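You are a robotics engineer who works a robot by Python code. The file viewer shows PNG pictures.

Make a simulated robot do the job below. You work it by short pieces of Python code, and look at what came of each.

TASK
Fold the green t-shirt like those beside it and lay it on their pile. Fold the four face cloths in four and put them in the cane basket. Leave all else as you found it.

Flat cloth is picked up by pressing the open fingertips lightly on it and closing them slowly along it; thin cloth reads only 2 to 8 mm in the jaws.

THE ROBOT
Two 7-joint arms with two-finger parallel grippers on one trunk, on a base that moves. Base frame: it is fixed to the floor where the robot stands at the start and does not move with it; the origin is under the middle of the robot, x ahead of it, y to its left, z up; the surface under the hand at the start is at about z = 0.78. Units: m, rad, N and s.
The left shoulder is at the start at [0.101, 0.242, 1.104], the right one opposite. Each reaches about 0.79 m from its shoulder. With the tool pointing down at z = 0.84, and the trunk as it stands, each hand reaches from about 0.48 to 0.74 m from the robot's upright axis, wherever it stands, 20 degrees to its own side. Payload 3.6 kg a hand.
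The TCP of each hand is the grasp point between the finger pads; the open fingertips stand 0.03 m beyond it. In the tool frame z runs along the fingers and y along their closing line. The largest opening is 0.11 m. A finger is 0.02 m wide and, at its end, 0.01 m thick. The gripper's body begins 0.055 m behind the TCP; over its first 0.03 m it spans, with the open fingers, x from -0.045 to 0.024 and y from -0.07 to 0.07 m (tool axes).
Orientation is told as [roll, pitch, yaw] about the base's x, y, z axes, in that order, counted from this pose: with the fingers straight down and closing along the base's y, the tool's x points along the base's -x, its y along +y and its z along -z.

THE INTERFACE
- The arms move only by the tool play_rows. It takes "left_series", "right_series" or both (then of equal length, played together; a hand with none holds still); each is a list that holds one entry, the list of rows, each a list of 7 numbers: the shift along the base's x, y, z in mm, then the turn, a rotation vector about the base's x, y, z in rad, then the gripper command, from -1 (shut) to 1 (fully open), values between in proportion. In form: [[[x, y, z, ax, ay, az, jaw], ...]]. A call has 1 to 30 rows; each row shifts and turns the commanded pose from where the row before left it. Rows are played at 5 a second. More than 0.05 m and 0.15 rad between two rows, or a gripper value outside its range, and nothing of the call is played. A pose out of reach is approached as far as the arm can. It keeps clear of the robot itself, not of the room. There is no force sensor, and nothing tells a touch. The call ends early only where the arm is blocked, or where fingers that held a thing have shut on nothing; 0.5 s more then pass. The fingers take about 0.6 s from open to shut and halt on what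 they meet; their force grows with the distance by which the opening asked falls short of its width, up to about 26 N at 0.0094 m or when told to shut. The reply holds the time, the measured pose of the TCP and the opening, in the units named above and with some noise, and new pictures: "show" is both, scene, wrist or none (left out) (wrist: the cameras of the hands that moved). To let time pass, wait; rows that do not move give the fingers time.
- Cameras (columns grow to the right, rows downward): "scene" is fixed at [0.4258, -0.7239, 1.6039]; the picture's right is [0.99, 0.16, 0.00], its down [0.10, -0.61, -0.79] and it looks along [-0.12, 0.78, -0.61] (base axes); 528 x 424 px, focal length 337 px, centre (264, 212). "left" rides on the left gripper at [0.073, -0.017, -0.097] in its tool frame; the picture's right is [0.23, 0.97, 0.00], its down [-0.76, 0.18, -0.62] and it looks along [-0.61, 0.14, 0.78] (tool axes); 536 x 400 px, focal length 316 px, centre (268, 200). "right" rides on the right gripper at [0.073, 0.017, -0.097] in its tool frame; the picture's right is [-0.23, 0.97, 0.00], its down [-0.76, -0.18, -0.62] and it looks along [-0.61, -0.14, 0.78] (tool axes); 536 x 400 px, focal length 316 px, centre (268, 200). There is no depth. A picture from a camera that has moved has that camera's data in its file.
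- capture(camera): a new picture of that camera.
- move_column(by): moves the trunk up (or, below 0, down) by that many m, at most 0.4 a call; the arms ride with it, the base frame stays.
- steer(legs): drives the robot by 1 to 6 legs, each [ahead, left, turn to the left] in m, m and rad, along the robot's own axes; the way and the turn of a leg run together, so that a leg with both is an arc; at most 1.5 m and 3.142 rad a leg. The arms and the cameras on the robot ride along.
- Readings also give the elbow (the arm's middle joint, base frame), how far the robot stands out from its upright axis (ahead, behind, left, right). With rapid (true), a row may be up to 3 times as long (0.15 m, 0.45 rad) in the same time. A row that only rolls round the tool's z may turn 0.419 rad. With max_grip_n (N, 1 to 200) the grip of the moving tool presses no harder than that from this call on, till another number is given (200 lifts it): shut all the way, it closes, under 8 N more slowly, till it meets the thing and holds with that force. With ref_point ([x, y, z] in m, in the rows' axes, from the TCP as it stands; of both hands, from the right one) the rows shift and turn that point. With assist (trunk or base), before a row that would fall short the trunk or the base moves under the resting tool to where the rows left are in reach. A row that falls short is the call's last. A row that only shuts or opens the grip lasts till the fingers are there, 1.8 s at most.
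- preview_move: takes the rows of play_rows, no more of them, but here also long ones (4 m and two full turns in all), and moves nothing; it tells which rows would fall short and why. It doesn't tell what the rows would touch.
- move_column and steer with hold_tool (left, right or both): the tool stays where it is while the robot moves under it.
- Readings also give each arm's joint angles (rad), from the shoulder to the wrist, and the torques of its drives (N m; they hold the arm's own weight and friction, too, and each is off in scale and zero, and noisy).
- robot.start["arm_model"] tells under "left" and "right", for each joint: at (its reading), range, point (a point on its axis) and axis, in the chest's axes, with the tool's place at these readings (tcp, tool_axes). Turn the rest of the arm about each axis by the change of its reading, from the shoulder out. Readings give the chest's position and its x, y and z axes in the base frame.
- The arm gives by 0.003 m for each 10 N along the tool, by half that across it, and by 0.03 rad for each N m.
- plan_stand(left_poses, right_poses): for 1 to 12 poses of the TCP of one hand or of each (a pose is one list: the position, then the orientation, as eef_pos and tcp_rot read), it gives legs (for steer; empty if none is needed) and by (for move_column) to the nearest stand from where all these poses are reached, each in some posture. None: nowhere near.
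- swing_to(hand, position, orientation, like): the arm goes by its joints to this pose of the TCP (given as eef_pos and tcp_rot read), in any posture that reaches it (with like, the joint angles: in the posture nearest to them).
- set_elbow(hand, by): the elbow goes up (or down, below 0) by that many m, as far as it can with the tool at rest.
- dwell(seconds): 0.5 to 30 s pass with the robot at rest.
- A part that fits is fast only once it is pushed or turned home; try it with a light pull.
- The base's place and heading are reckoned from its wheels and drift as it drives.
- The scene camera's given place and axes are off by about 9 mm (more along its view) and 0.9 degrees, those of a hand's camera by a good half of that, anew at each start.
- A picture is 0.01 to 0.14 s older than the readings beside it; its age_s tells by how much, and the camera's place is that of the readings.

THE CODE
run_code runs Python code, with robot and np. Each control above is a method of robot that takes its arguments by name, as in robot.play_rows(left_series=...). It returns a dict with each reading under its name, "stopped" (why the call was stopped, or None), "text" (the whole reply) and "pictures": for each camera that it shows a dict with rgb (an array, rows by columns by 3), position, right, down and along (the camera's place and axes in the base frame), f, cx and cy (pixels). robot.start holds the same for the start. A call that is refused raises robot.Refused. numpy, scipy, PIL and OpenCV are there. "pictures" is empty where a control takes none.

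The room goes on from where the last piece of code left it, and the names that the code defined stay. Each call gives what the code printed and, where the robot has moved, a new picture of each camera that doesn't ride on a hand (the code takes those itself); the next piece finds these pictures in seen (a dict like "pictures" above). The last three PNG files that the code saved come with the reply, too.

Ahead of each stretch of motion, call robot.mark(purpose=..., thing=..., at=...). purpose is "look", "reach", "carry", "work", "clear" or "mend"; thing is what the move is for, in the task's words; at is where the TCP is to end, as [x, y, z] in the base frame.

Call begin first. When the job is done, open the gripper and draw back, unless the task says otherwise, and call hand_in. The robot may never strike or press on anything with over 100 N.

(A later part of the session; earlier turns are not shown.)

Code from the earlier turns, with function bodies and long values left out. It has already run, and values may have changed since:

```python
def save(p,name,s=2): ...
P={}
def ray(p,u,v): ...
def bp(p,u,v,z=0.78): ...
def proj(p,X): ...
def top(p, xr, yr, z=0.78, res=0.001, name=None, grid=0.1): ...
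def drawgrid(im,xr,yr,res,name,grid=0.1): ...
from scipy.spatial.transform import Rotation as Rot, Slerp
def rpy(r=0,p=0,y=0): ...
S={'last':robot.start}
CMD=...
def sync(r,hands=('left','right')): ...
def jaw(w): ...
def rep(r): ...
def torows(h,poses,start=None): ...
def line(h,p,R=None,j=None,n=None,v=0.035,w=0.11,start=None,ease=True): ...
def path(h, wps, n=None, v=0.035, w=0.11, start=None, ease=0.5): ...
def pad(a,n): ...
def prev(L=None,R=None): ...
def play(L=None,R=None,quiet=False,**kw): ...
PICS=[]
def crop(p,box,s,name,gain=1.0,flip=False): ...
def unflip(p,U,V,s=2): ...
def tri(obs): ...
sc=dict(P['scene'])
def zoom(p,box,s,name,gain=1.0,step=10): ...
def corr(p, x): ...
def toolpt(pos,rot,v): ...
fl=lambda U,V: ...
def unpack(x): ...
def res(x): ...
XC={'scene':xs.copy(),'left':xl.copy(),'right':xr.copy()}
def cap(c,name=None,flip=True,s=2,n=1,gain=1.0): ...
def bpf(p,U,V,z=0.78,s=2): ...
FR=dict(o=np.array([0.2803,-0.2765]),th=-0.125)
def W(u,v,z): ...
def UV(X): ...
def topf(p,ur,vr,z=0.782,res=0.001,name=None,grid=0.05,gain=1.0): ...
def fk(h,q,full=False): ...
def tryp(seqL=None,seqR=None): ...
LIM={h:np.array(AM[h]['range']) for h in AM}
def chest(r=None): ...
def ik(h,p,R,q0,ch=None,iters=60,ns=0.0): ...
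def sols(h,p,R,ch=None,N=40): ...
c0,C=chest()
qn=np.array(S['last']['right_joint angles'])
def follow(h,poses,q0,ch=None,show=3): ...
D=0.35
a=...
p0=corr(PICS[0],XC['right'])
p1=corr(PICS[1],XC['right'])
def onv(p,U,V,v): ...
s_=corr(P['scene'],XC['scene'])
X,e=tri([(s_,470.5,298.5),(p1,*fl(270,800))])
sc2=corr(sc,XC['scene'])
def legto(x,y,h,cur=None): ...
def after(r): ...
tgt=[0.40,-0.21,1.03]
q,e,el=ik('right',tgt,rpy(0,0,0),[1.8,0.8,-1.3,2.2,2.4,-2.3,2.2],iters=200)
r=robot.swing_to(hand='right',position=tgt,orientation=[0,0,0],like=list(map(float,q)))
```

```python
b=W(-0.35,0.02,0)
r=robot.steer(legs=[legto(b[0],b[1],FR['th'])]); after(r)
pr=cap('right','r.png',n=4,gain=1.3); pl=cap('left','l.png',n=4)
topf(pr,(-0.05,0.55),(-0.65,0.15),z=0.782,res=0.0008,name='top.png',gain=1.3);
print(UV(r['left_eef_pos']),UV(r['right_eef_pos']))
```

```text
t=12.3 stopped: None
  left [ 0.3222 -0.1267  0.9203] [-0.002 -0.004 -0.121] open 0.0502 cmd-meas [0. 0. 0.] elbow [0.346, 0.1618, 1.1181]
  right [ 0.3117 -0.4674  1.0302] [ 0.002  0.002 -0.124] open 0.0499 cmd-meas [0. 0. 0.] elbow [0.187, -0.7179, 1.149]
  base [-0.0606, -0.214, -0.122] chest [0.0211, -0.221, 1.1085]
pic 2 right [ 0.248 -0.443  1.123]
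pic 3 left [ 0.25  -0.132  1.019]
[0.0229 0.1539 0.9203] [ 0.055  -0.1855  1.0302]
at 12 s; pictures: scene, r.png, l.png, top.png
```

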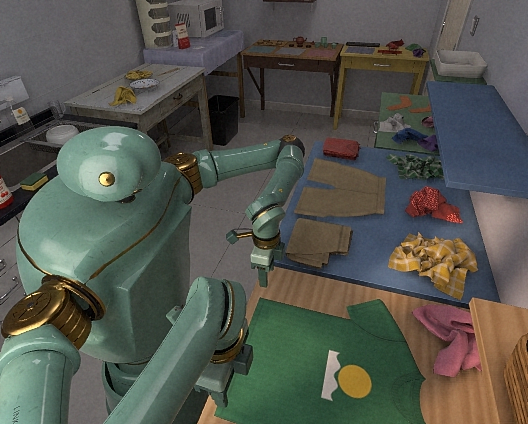

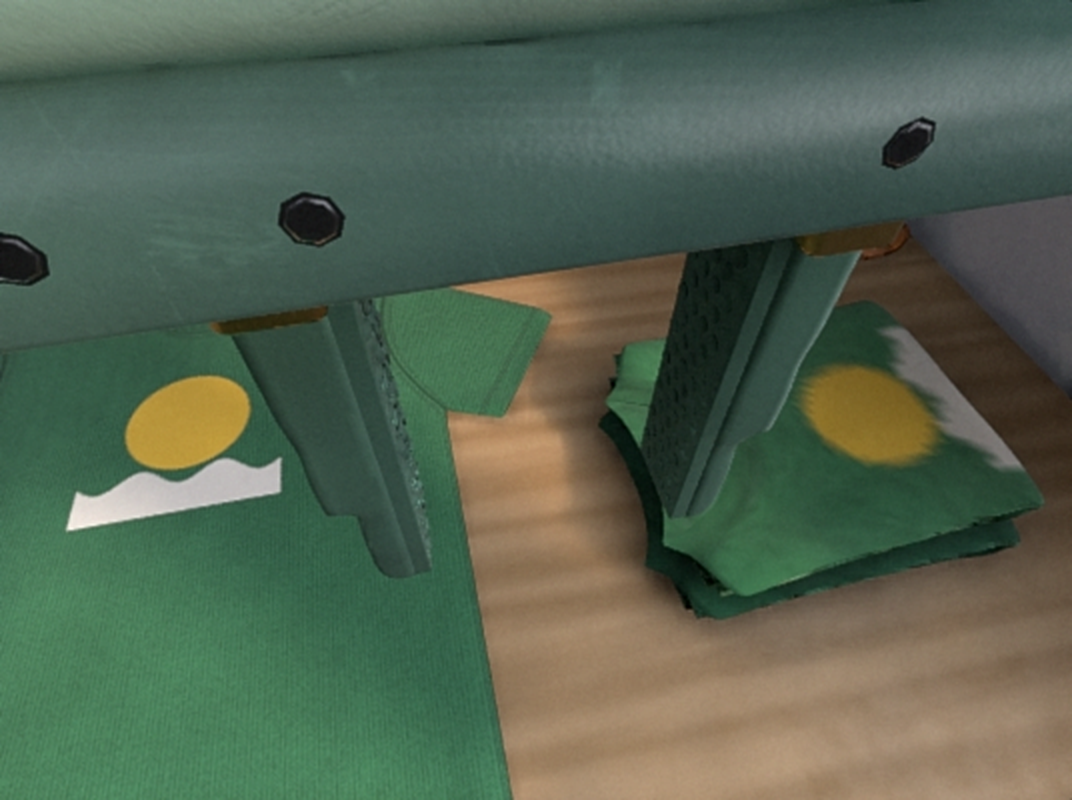

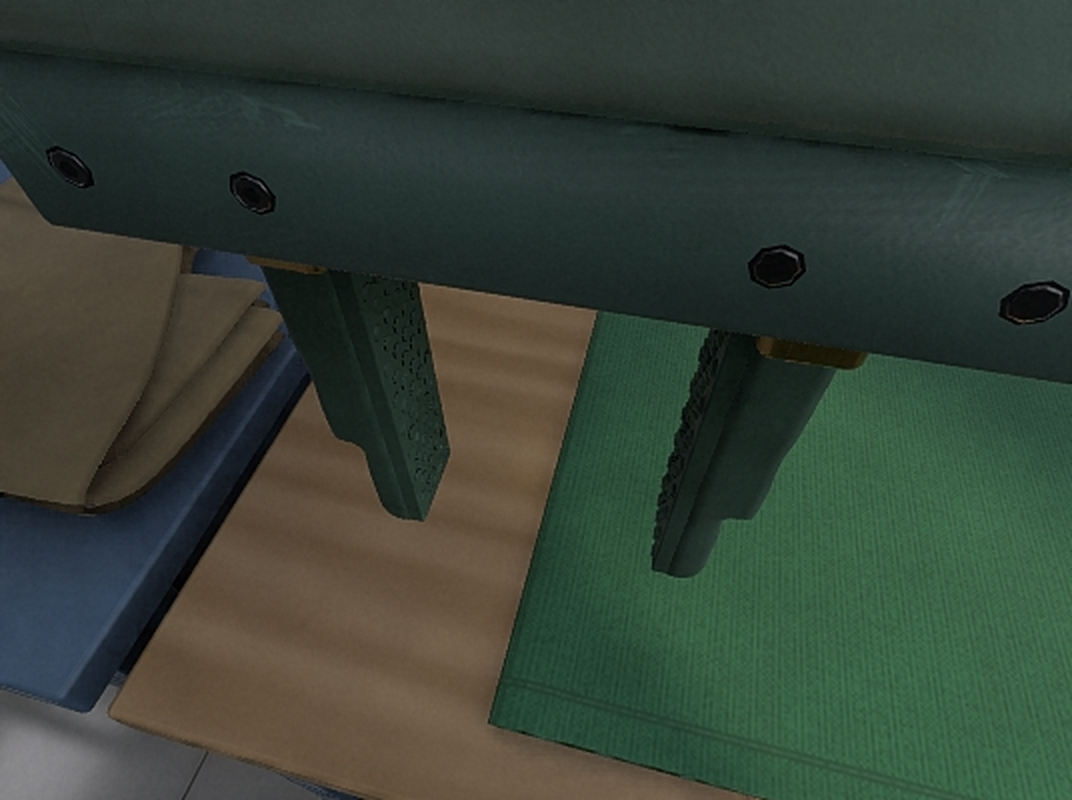

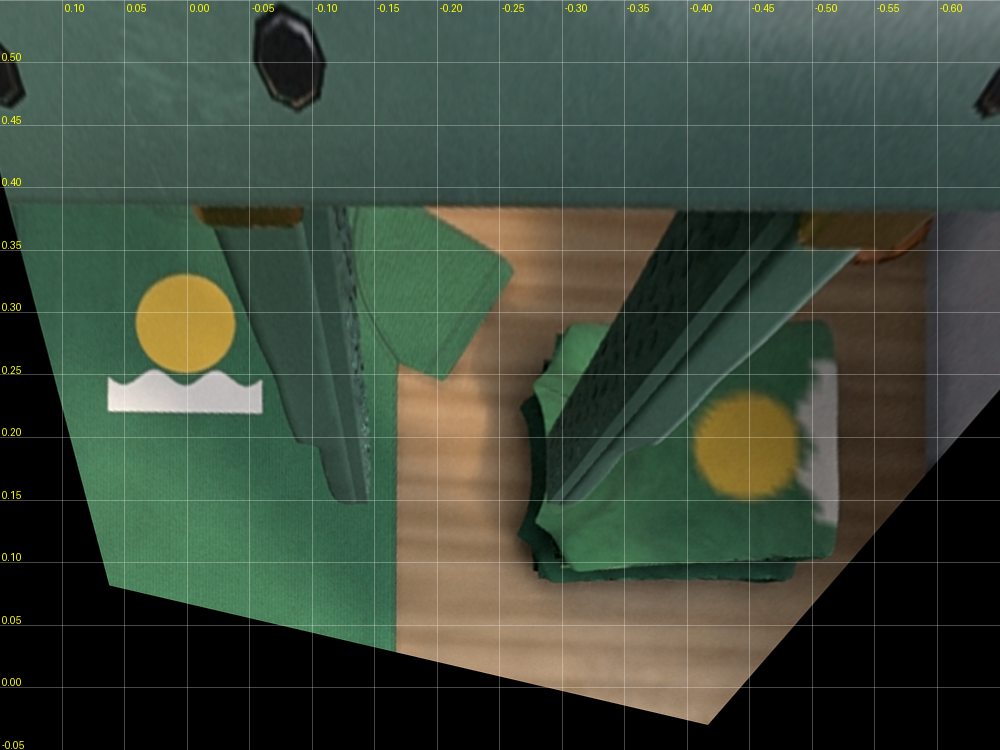

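```python
def O(r=0,p=0,y=0): return Rot.from_euler('z',FR['th']+y)*Rot.from_euler('y',p)*Rot.from_euler('x',r)
print(UV(bpf(pl,489,723,0.781)))
def force(h,r):
    c0,C=chest(r); t,Rr,pts,axs=fk(h,r[h+'_joint angles'],True)
    return (C@np.cross(axs,t-pts).T), np.array(r[h+'_joint torques'])
L=path('left',[(W(0.012,0.136,0.85),O(),jaw(0.04)),(W(0.012,0.136,0.817),O(),jaw(0.04))],n=9)
R=path('right',[(W(0.014,-0.136,0.87),O(),jaw(0.04)),(W(0.012,-0.136,0.817),O(),jaw(0.04))],n=9)
r=prev(L,R)
if 'every row' in r['text']:
    robot.mark(purpose='reach',thing='hem of the green t-shirt',at=list(W(0.012,0.136,0.81)))
    r=play(L,R); print(r['left_joint torques'],r['right_joint torques'],r['left_joint angles'],r['right_joint angles'])
    pr=cap('right','r.png',n=2); pl=cap('left','l.png',n=2,gain=1.3)
```

```text
[-0.0022  0.1662  0.781 ]
every row is in reach
t=14.7 stopped: None
  left [ 0.3095 -0.1425  0.8166] [ 0.     0.004 -0.122] open 0.039 cmd-meas [-0.3 -0.6  0.4] elbow [0.35, 0.1419, 1.044]
  right [ 0.2752 -0.4126  0.817 ] [-0.003  0.003 -0.119] open 0.0377 cmd-meas [ 0.1 -0.3  0. ] elbow [0.1988, -0.691, 1.0019]
  base [-0.0606, -0.214, -0.122] chest [0.0212, -0.2207, 1.1088]
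[12.37, 1.02, 5.35, 2.39, -0.25, 0.08, 0.09] [11.99, 1.82, 5.96, 2.32, 0.13, -0.02, 0.04] [1.588, 0.62, -1.728, 2.279, 1.812, -1.777, 2.238] [1.339, 0.801, -1.466, 2.349, 1.848, -2.0, 2.18]
pic 4 right [ 0.212 -0.388  0.91 ]
pic 5 left [ 0.238 -0.148  0.916]
at 15 s; pictures: scene, r.png, l.png
```

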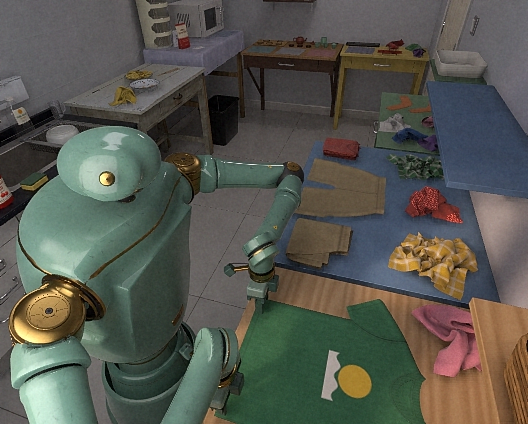

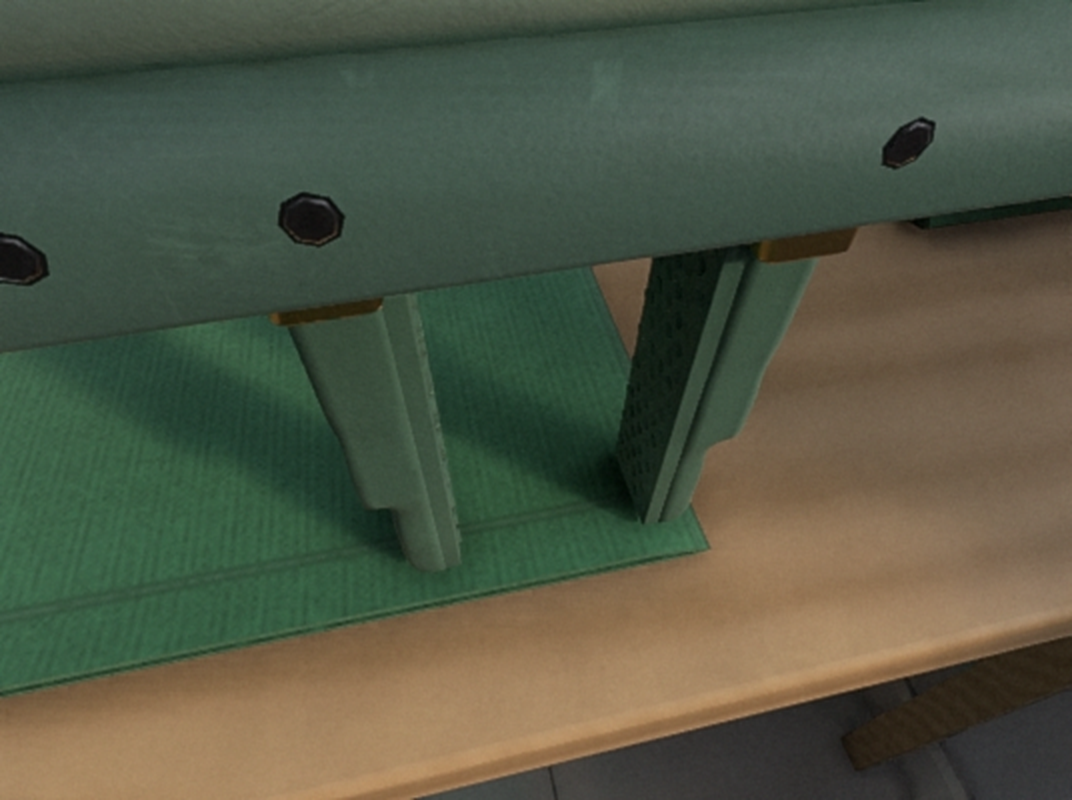

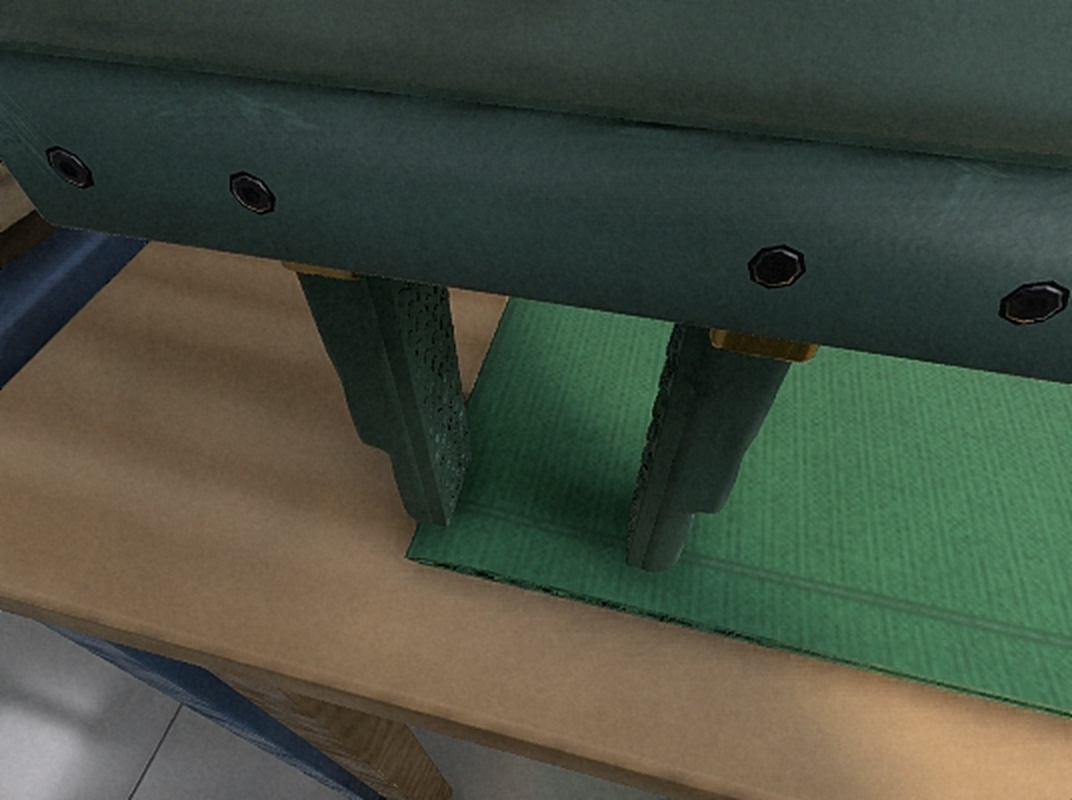

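```python
r0=S['last']
print(tri([(PICS[3],*fl(489,723)),(PICS[5],*fl(405,558))]))
robot.mark(purpose='reach',thing='hem of the green t-shirt',at=list(W(0.012,0.134,0.808)))
r=play(line('left',W(0.012,0.134,0.808),n=2),line('right',W(0.012,-0.136,0.808),n=2))
def dF(h,ra,rb):
    J,ta=force(h,ra); J,tb=force(h,rb); d=tb-ta
    return np.linalg.lstsq(J.T,-d,rcond=None)[0].round(1),d.round(2)
for h in ('left','right'): print(h,dF(h,r0,r))
pr=cap('right','r.png',n=2); pl=cap('left','l.png',n=2,gain=1.3)
```

```text
(array([ 0.3001, -0.1104,  0.774 ]), [array([ 0.5, -0.3]), array([-0.7,  0.4])])
t=15.7 stopped: None
  left [ 0.3088 -0.1445  0.8096] [-0.002  0.002 -0.124] open 0.039 cmd-meas [ 0.1 -0.5 -1.6] elbow [0.3501, 0.1399, 1.0381]
  right [ 0.2754 -0.4126  0.8123] [ 0.    -0.004 -0.124] open 0.0401 cmd-meas [-0.1 -0.3 -4.3] elbow [0.1971, -0.6909, 0.998]
  base [-0.0606, -0.214, -0.122] chest [0.0205, -0.2204, 1.109]
left (array([0. , 1.5, 5. ]), array([-1.32, -0.31, -0.9 , -0.37, -0.11,  0.03,  0.01]))
right (array([ 1.7, -0.3, 13.9]), array([-4.7 ,  0.6 , -3.06, -0.99,  0.03,  0.23, -0.1 ]))
pic 6 right [ 0.212 -0.388  0.905]
pic 7 left [ 0.238 -0.15   0.909]
at 16 s; pictures: scene, r.png, l.png
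```

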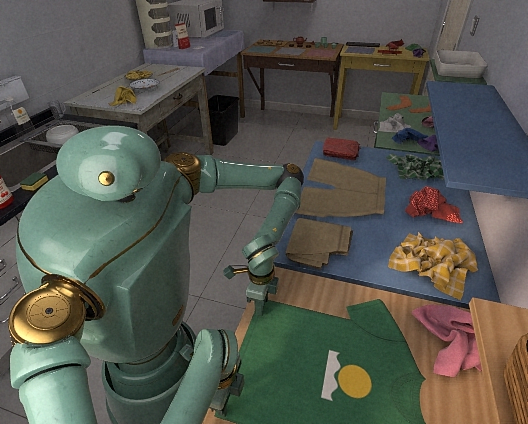

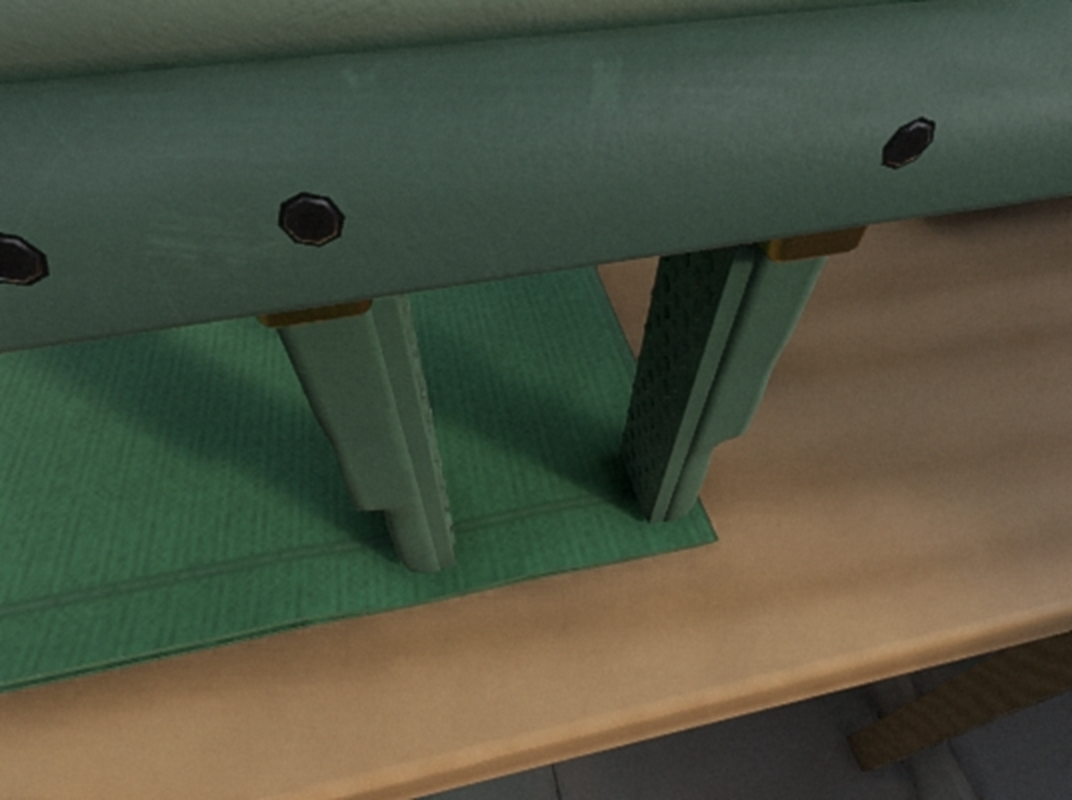

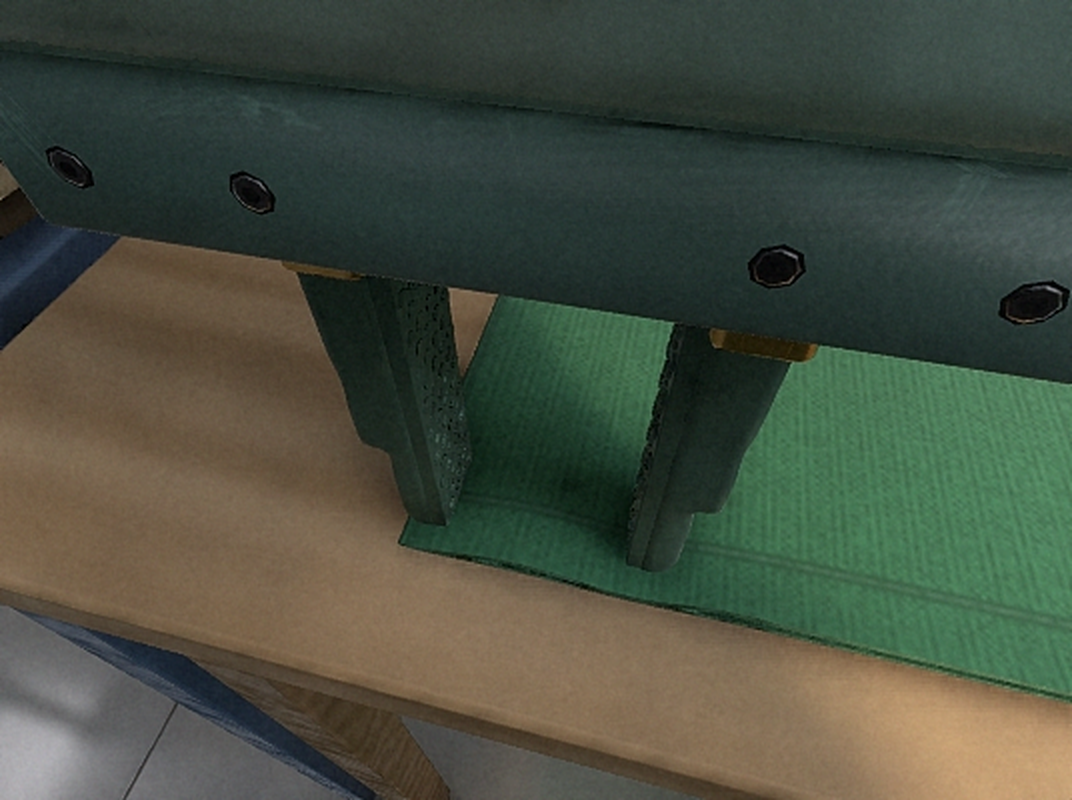

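```python
ZT={'left':0.8096,'right':0.8123}
def pinch(h,shift=(0,0,0),z=None,n=7,start=None):
    c=start or CMD[h]
    if isinstance(c,tuple): c=dict(p=np.array(c[0],float),R=c[1],j=c[2])
    out=[]
    for i in range(1,n+1):
        s=i/n; p=c['p']+np.array(shift)*s
        if z is not None: p[2]=z
        out.append((p,c['R'],c['j']+(-1-c['j'])*s))
    return out+[out[-1]]*2
vdir=W(0,1,0)-W(0,0,0); udir=W(1,0,0)-W(0,0,0)
robot.mark(purpose='work',thing='pinch the hem of the green t-shirt',at=list(W(0.012,0.117,0.81)))
r=play(pinch('left',-0.016*vdir,z=ZT['left']-0.0013),pinch('right',0.016*vdir,z=ZT['right']-0.0013))
pr=cap('right','r.png',n=2); pl=cap('left','l.png',n=2,gain=1.3)
```

```text
t=17.6 stopped: None
  left [ 0.3066 -0.1601  0.8099] [-0.001  0.    -0.126] open 0.0035 cmd-meas [ 0.3 -0.8 -1.6] elbow [0.3549, 0.1232, 1.0341]
  right [ 0.2771 -0.3968  0.8127] [ 0.     0.    -0.126] open 0.004 cmd-meas [ 0.1 -0.3 -1.7] elbow [0.211, -0.6789, 0.9972]
  base [-0.0606, -0.214, -0.122] chest [0.0209, -0.2206, 1.1087]
pic 8 right [ 0.214 -0.372  0.905]
pic 9 left [ 0.235 -0.165  0.909]
at 18 s; pictures: scene, r.png, l.png
```

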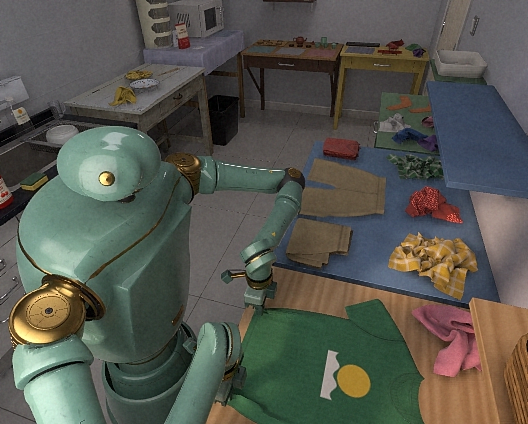

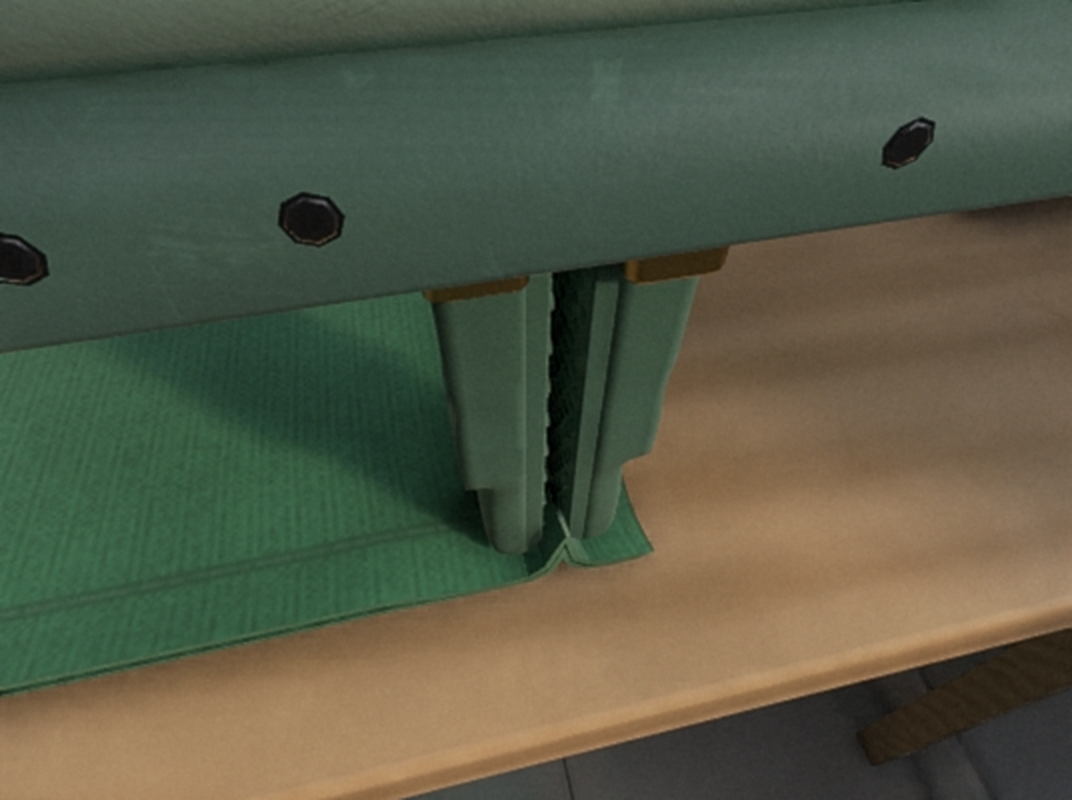

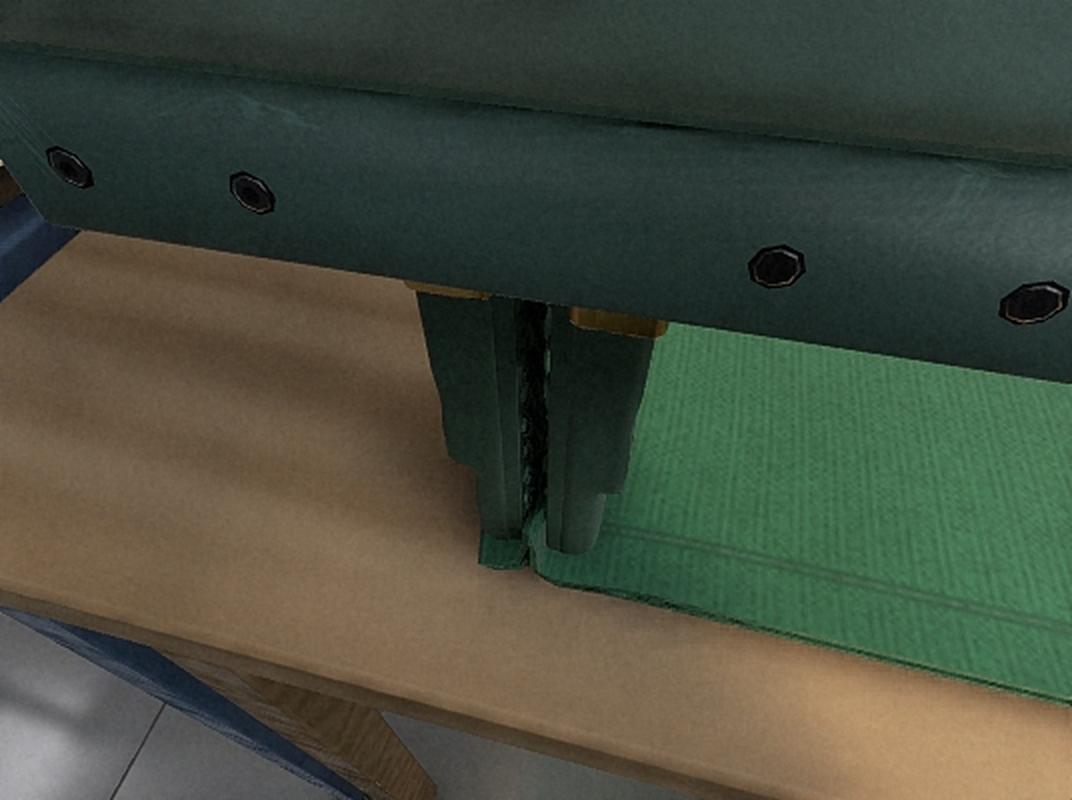

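```python
def tip(u,v,z,R,h=None):
    dz=0 if h is None else ZT[h]-0.81
    return W(u,v,z+dz)-0.03*R.apply([0,0,-1])
def wp(u,v,z,R,j=None,h=None): return (tip(u,v,z,R,h),R,j)
VC=0.012
def lift(h,sg):
    return path(h,[wp(0.04,sg*0.118,0.85,O(0,-0.08),-1,h),wp(0.09,sg*0.117+0.005,1.0,O(0,-0.35),-1,h),wp(0.07,sg*0.117+VC,1.15,O(0,-0.65),-1,h),wp(0.03,sg*0.117+VC,1.235,O(0,-0.85),-1,h)],n=22)
L=lift('left',1);R=lift('right',-1)
def lay(h,sg,st):
    return path(h,[wp(0.10,sg*0.117+VC,1.19,O(0,-0.8),-1,h),wp(0.27,sg*0.117+VC,0.98,O(0,-0.62),-1,h),wp(0.435,sg*0.117+VC,0.80,O(0,-0.55),-1,h)],n=28,start=st)
r=prev(L+lay('left',1,L[-1]),R+lay('right',-1,R[-1]))
if 'every row' in r['text']:
    robot.mark(purpose='work',thing='turn the green t-shirt over',at=list(L[-1][0]))
    r=play(L,R)
    pr=cap('right','r.png',n=2); pl=cap('left','l.png',n=2,gain=1.3); cap('scene','s.png')
```

```text
every row is in reach
t=23.1 stopped: None
  left [ 0.3031 -0.1493  1.2557] [ 0.    -0.852 -0.126] open 0.0034 cmd-meas [ 0.7 -0.1 -1.3] elbow [0.232, 0.1461, 1.339]
  right [ 0.2741 -0.3804  1.2571] [ 0.004 -0.852 -0.125] open 0.0039 cmd-meas [ 0.5 -1.2 -0. ] elbow [0.1499, -0.6449, 1.3189]
  base [-0.0606, -0.214, -0.122] chest [0.021, -0.2207, 1.109]
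pic 10 right [ 0.165 -0.35   1.269]
pic 11 left [ 0.182 -0.148  1.268]
pic 12 scene [ 0.426 -0.719  1.598]
at 25 s; pictures: scene, r.png, l.png, s.png
```

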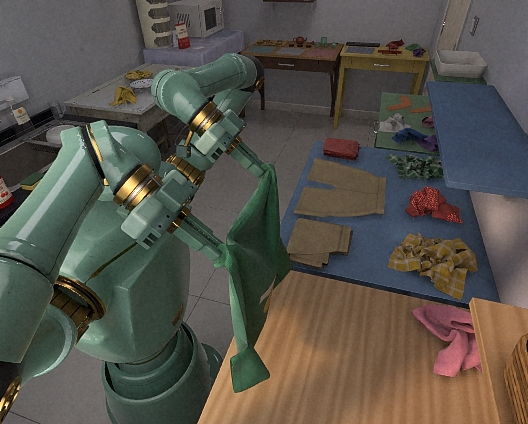

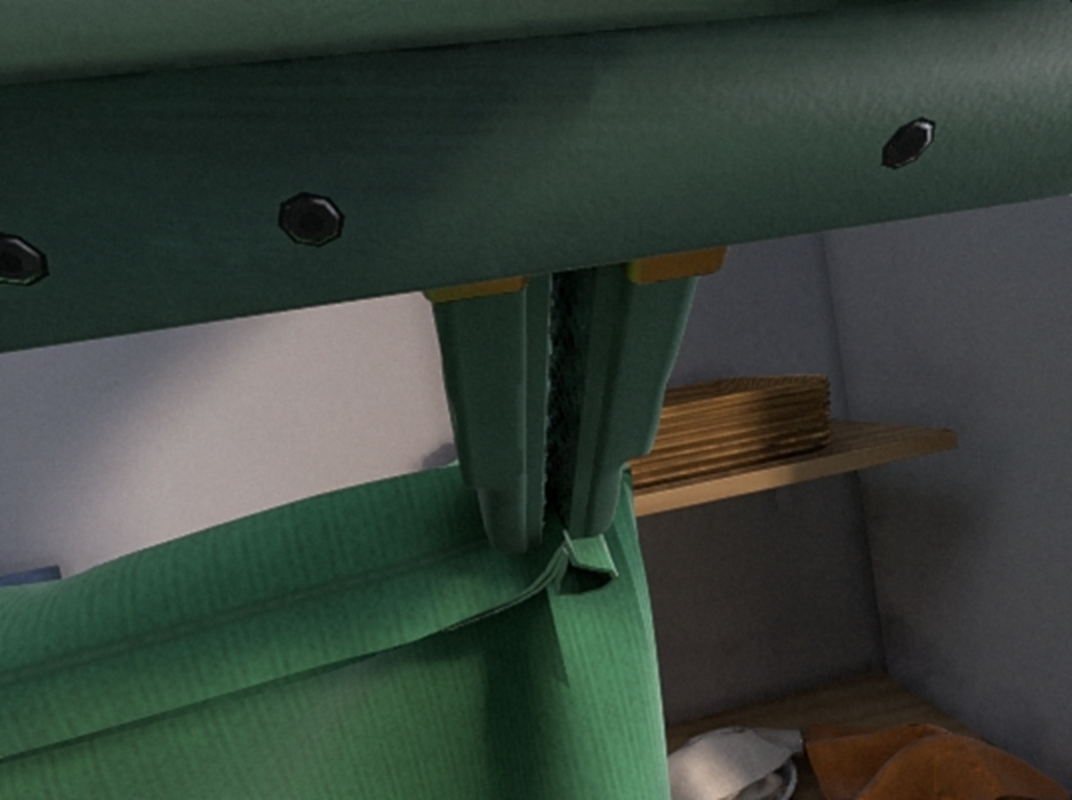

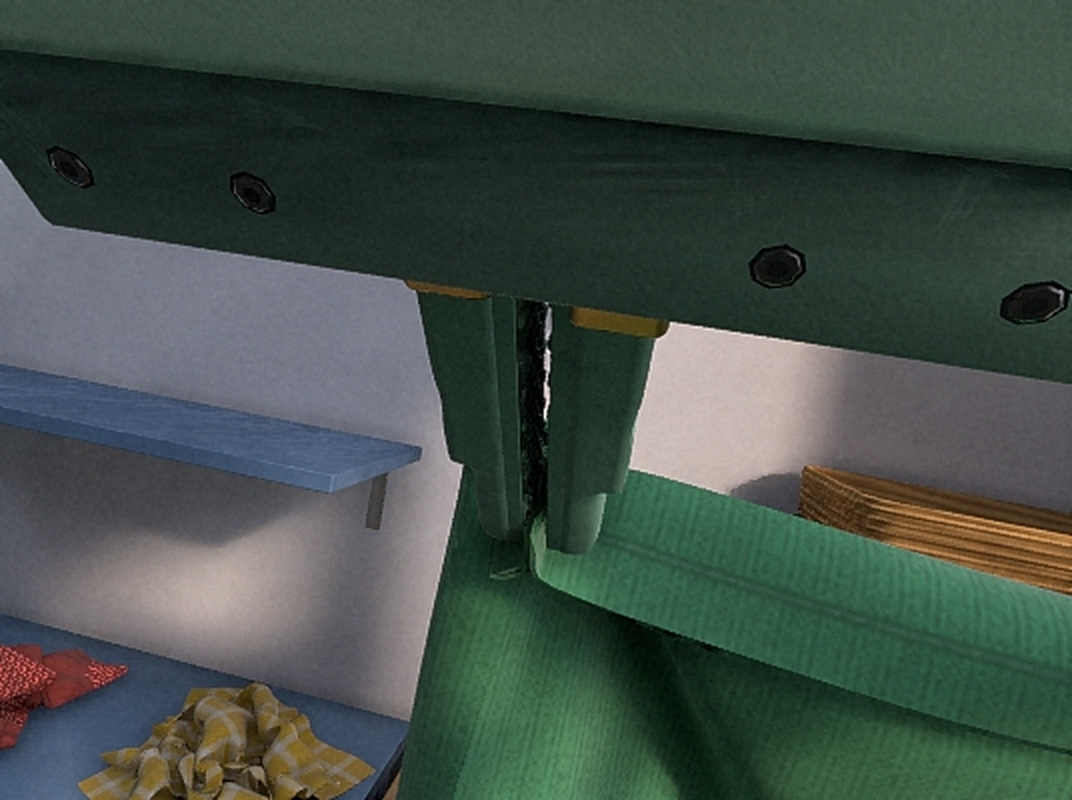

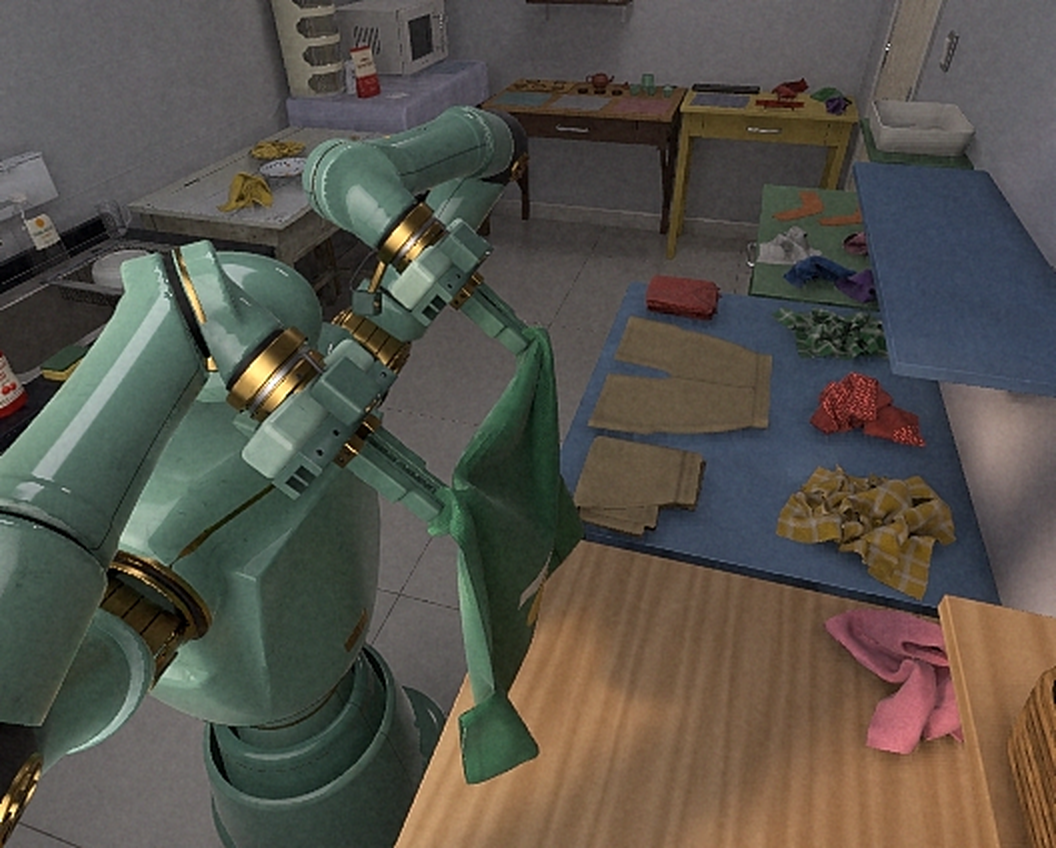

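```python
s=cap('scene',n=10)
zoom(s,(190,150,330,410),4,'c1.png',1.6)
for nm,X in dict(neckR=W(0.03,-0.04,0.79),shR=W(0.03,-0.13,0.83),pitR=W(0.03,-0.15,0.98),stR=W(0.03,-0.25,0.90),slR=W(0.03,-0.19,0.99),stL=W(0.03,0.27,0.90),pitL=W(0.03,0.18,0.98)).items(): print(nm,proj(s,X)[0])
```

```text
pic 13 scene [ 0.426 -0.719  1.598]
neckR [246.0933 363.9381]
shR [231.6335 393.2875]
pitR [222.2159 368.1199]
stR [204.5107 442.8948]
slR [212.9454 386.8245]
stL [279.5906 246.7022]
pitL [271.2572 248.0034]
at 27 s; pictures: c1.png
```

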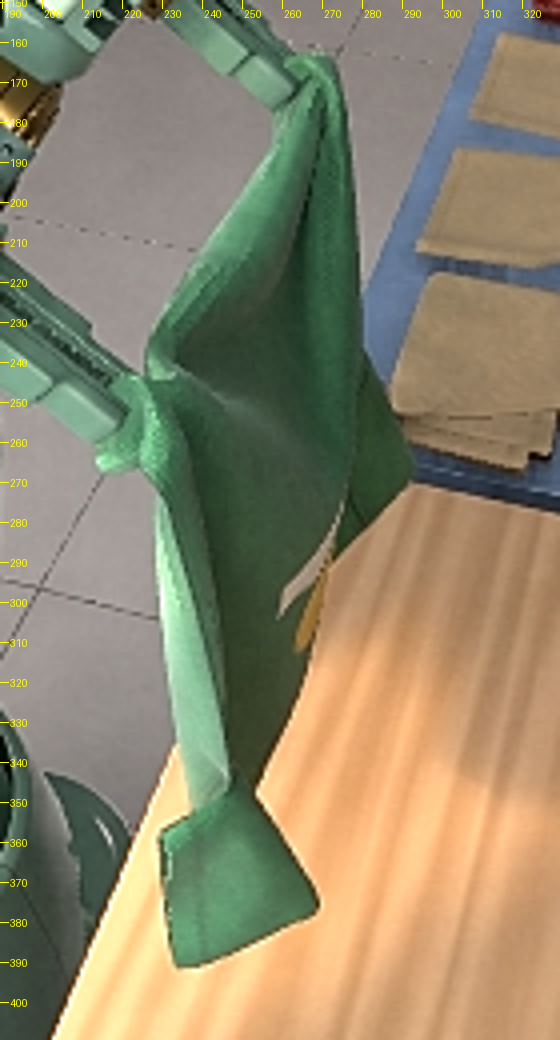

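```python
def lay(h,sg):
    return path(h,[wp(-0.015,sg*0.118+VC,1.228,O(0,-0.80),-1,h),wp(0.035,sg*0.118+VC,1.17,O(0,-0.72),-1,h),wp(0.25,sg*0.118+VC,0.955,O(0,-0.58),-1,h),wp(0.37,sg*0.118+VC,0.845,O(0,-0.52),-1,h),wp(0.425,sg*0.118+VC,0.812,O(0,-0.50),-1,h)],n=30,ease=0.6)
L=lay('left',1);R=lay('right',-1)
r=prev(L,R)
if 'every row' in r['text']:
    robot.mark(purpose='work',thing='turn the green t-shirt over',at=list(L[-1][0]))
    r=play(L,R)
    pr=cap('right','r.png',n=2); pl=cap('left','l.png',n=2,gain=1.3); s=cap('scene',n=4)
    topf(s,(-0.1,0.6),(-0.3,0.35),z=0.782,res=0.0008,name='top.png',gain=1.2);
```

```text
every row is in reach
t=33.7 stopped: None
  left [ 0.7038 -0.198   0.8387] [ 0.    -0.499 -0.126] open 0.0034 cmd-meas [ 0.1 -0.7 -0.8] elbow [0.3729, -0.029, 1.0381]
  right [ 0.6746 -0.4324  0.8407] [ 0.    -0.503 -0.124] open 0.0039 cmd-meas [-0.1 -0.5 -0.1] elbow [0.3099, -0.515, 1.024]
  base [-0.0606, -0.214, -0.122] chest [0.0218, -0.2206, 1.1076]
pic 14 right [ 0.575 -0.403  0.89 ]
pic 15 left [ 0.594 -0.199  0.892]
pic 16 scene [ 0.426 -0.719  1.598]
at 34 s; pictures: scene, r.png, l.png, top.png
```

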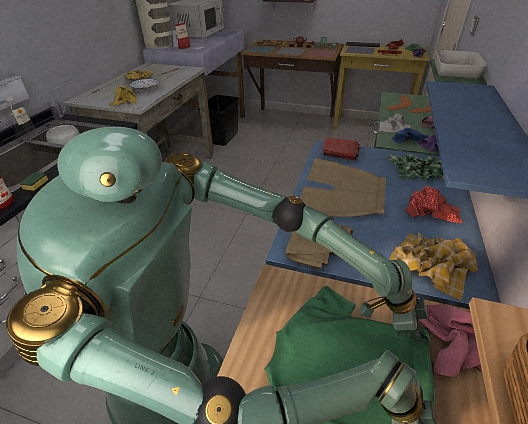

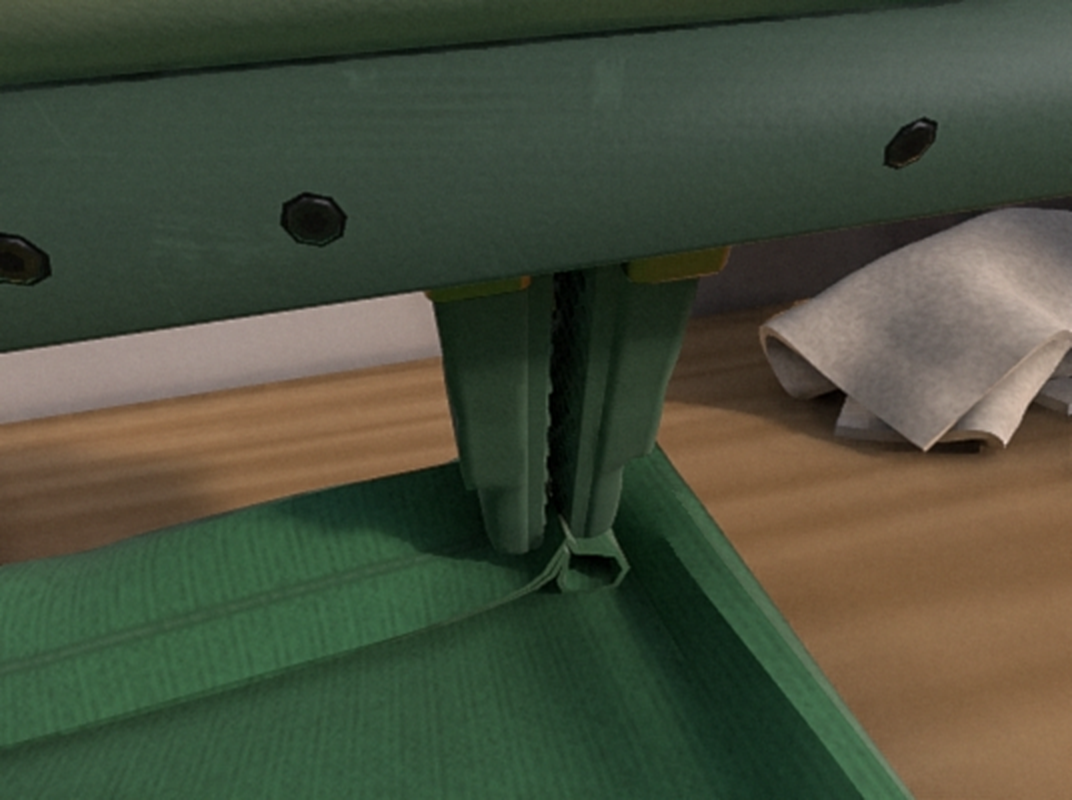

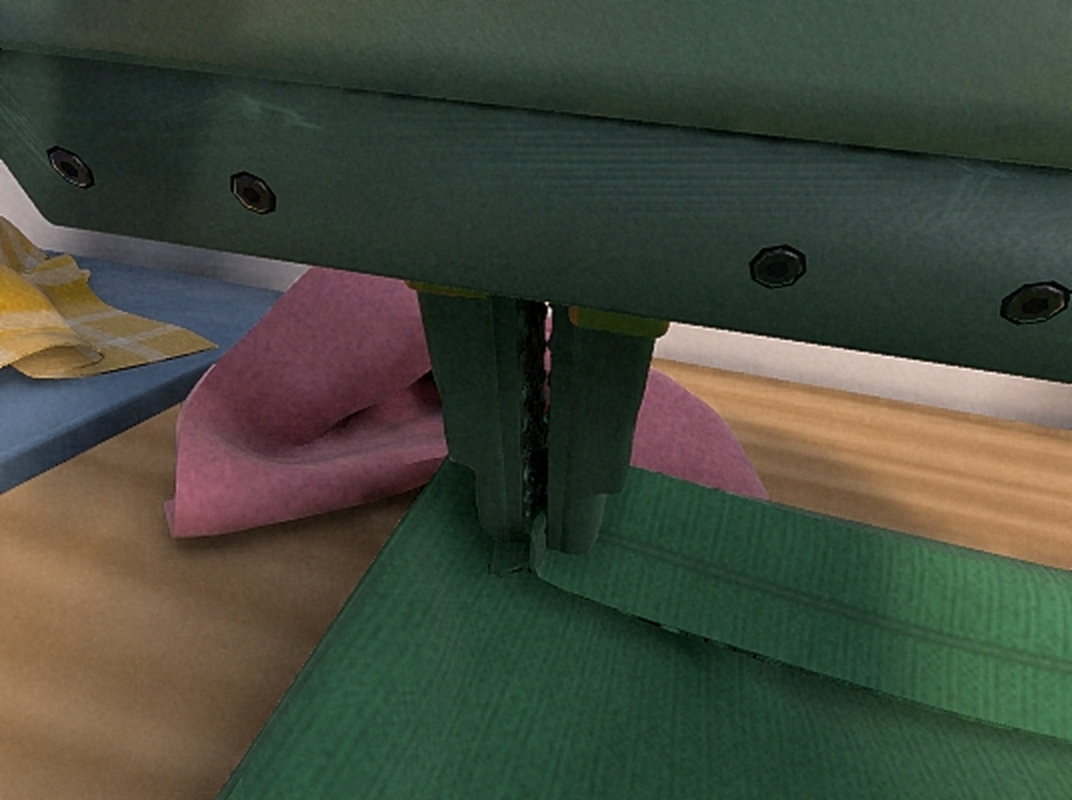

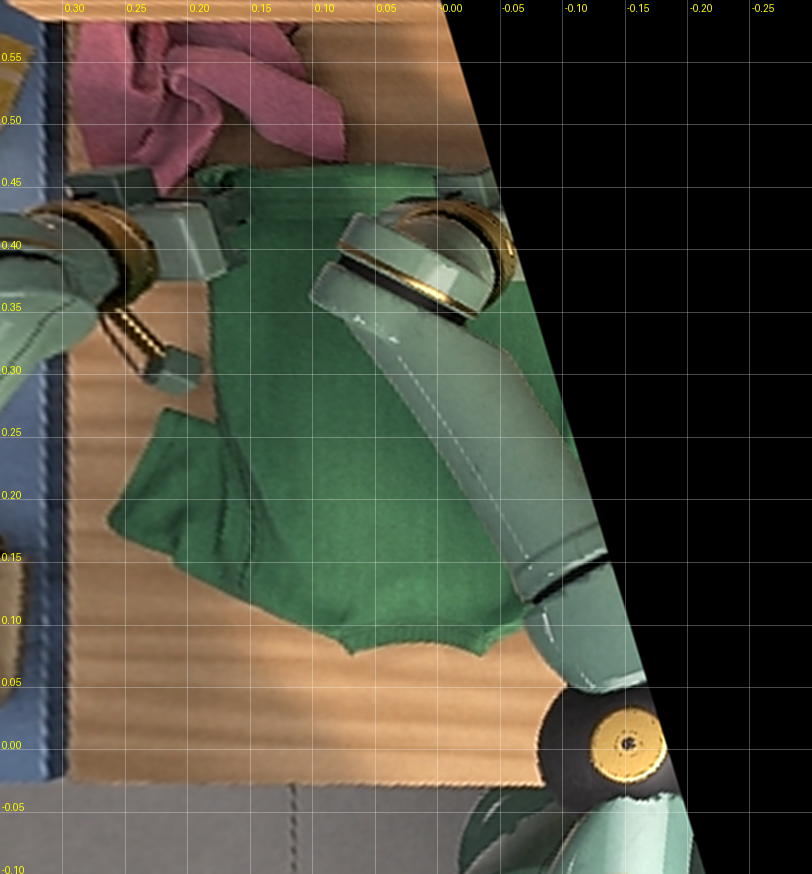

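```python
def rel(h,sg):
    a=path(h,[wp(0.432,sg*0.124+VC,0.812,O(0,-0.5),jaw(0.035),h)],n=3)
    return a+path(h,[wp(0.41,sg*0.13+VC,0.86,O(0,-0.45),jaw(0.06),h),wp(0.27,sg*0.14+VC,0.93,O(0,-0.15),jaw(0.07),h),wp(0.15,sg*0.15+VC,0.93,O(0,0),jaw(0.07),h)],n=10,start=a[-1])
L=rel('left',1);R=rel('right',-1)
r=prev(L,R)
if 'every row' in r['text']:
    robot.mark(purpose='clear',thing='green t-shirt',at=list(L[-1][0]))
    r=play(L,R)
    pr=cap('right','r.png',n=2); pl=cap('left','l.png',n=2,gain=1.3); s=cap('scene',n=4)
    topf(s,(-0.1,0.6),(-0.3,0.35),z=0.782,res=0.0008,name='top.png',gain=1.2);
```

```text
every row is in reach
t=36.8 stopped: None
  left [ 0.4488 -0.1339  0.9604] [ 0.     0.    -0.124] open 0.0703 cmd-meas [ 0.5 -0.6 -0.8] elbow [0.357, 0.1391, 1.1211]
  right [ 0.4119 -0.4313  0.9623] [ 0.002 -0.002 -0.121] open 0.0698 cmd-meas [ 0.  -0.8 -0. ] elbow [0.2491, -0.6659, 1.1009]
  base [-0.0606, -0.214, -0.122] chest [0.0213, -0.2206, 1.1091]
pic 17 right [ 0.348 -0.407  1.055]
pic 18 left [ 0.377 -0.139  1.059]
pic 19 scene [ 0.426 -0.719  1.598]
at 37 s; pictures: scene, r.png, l.png, top.png
```

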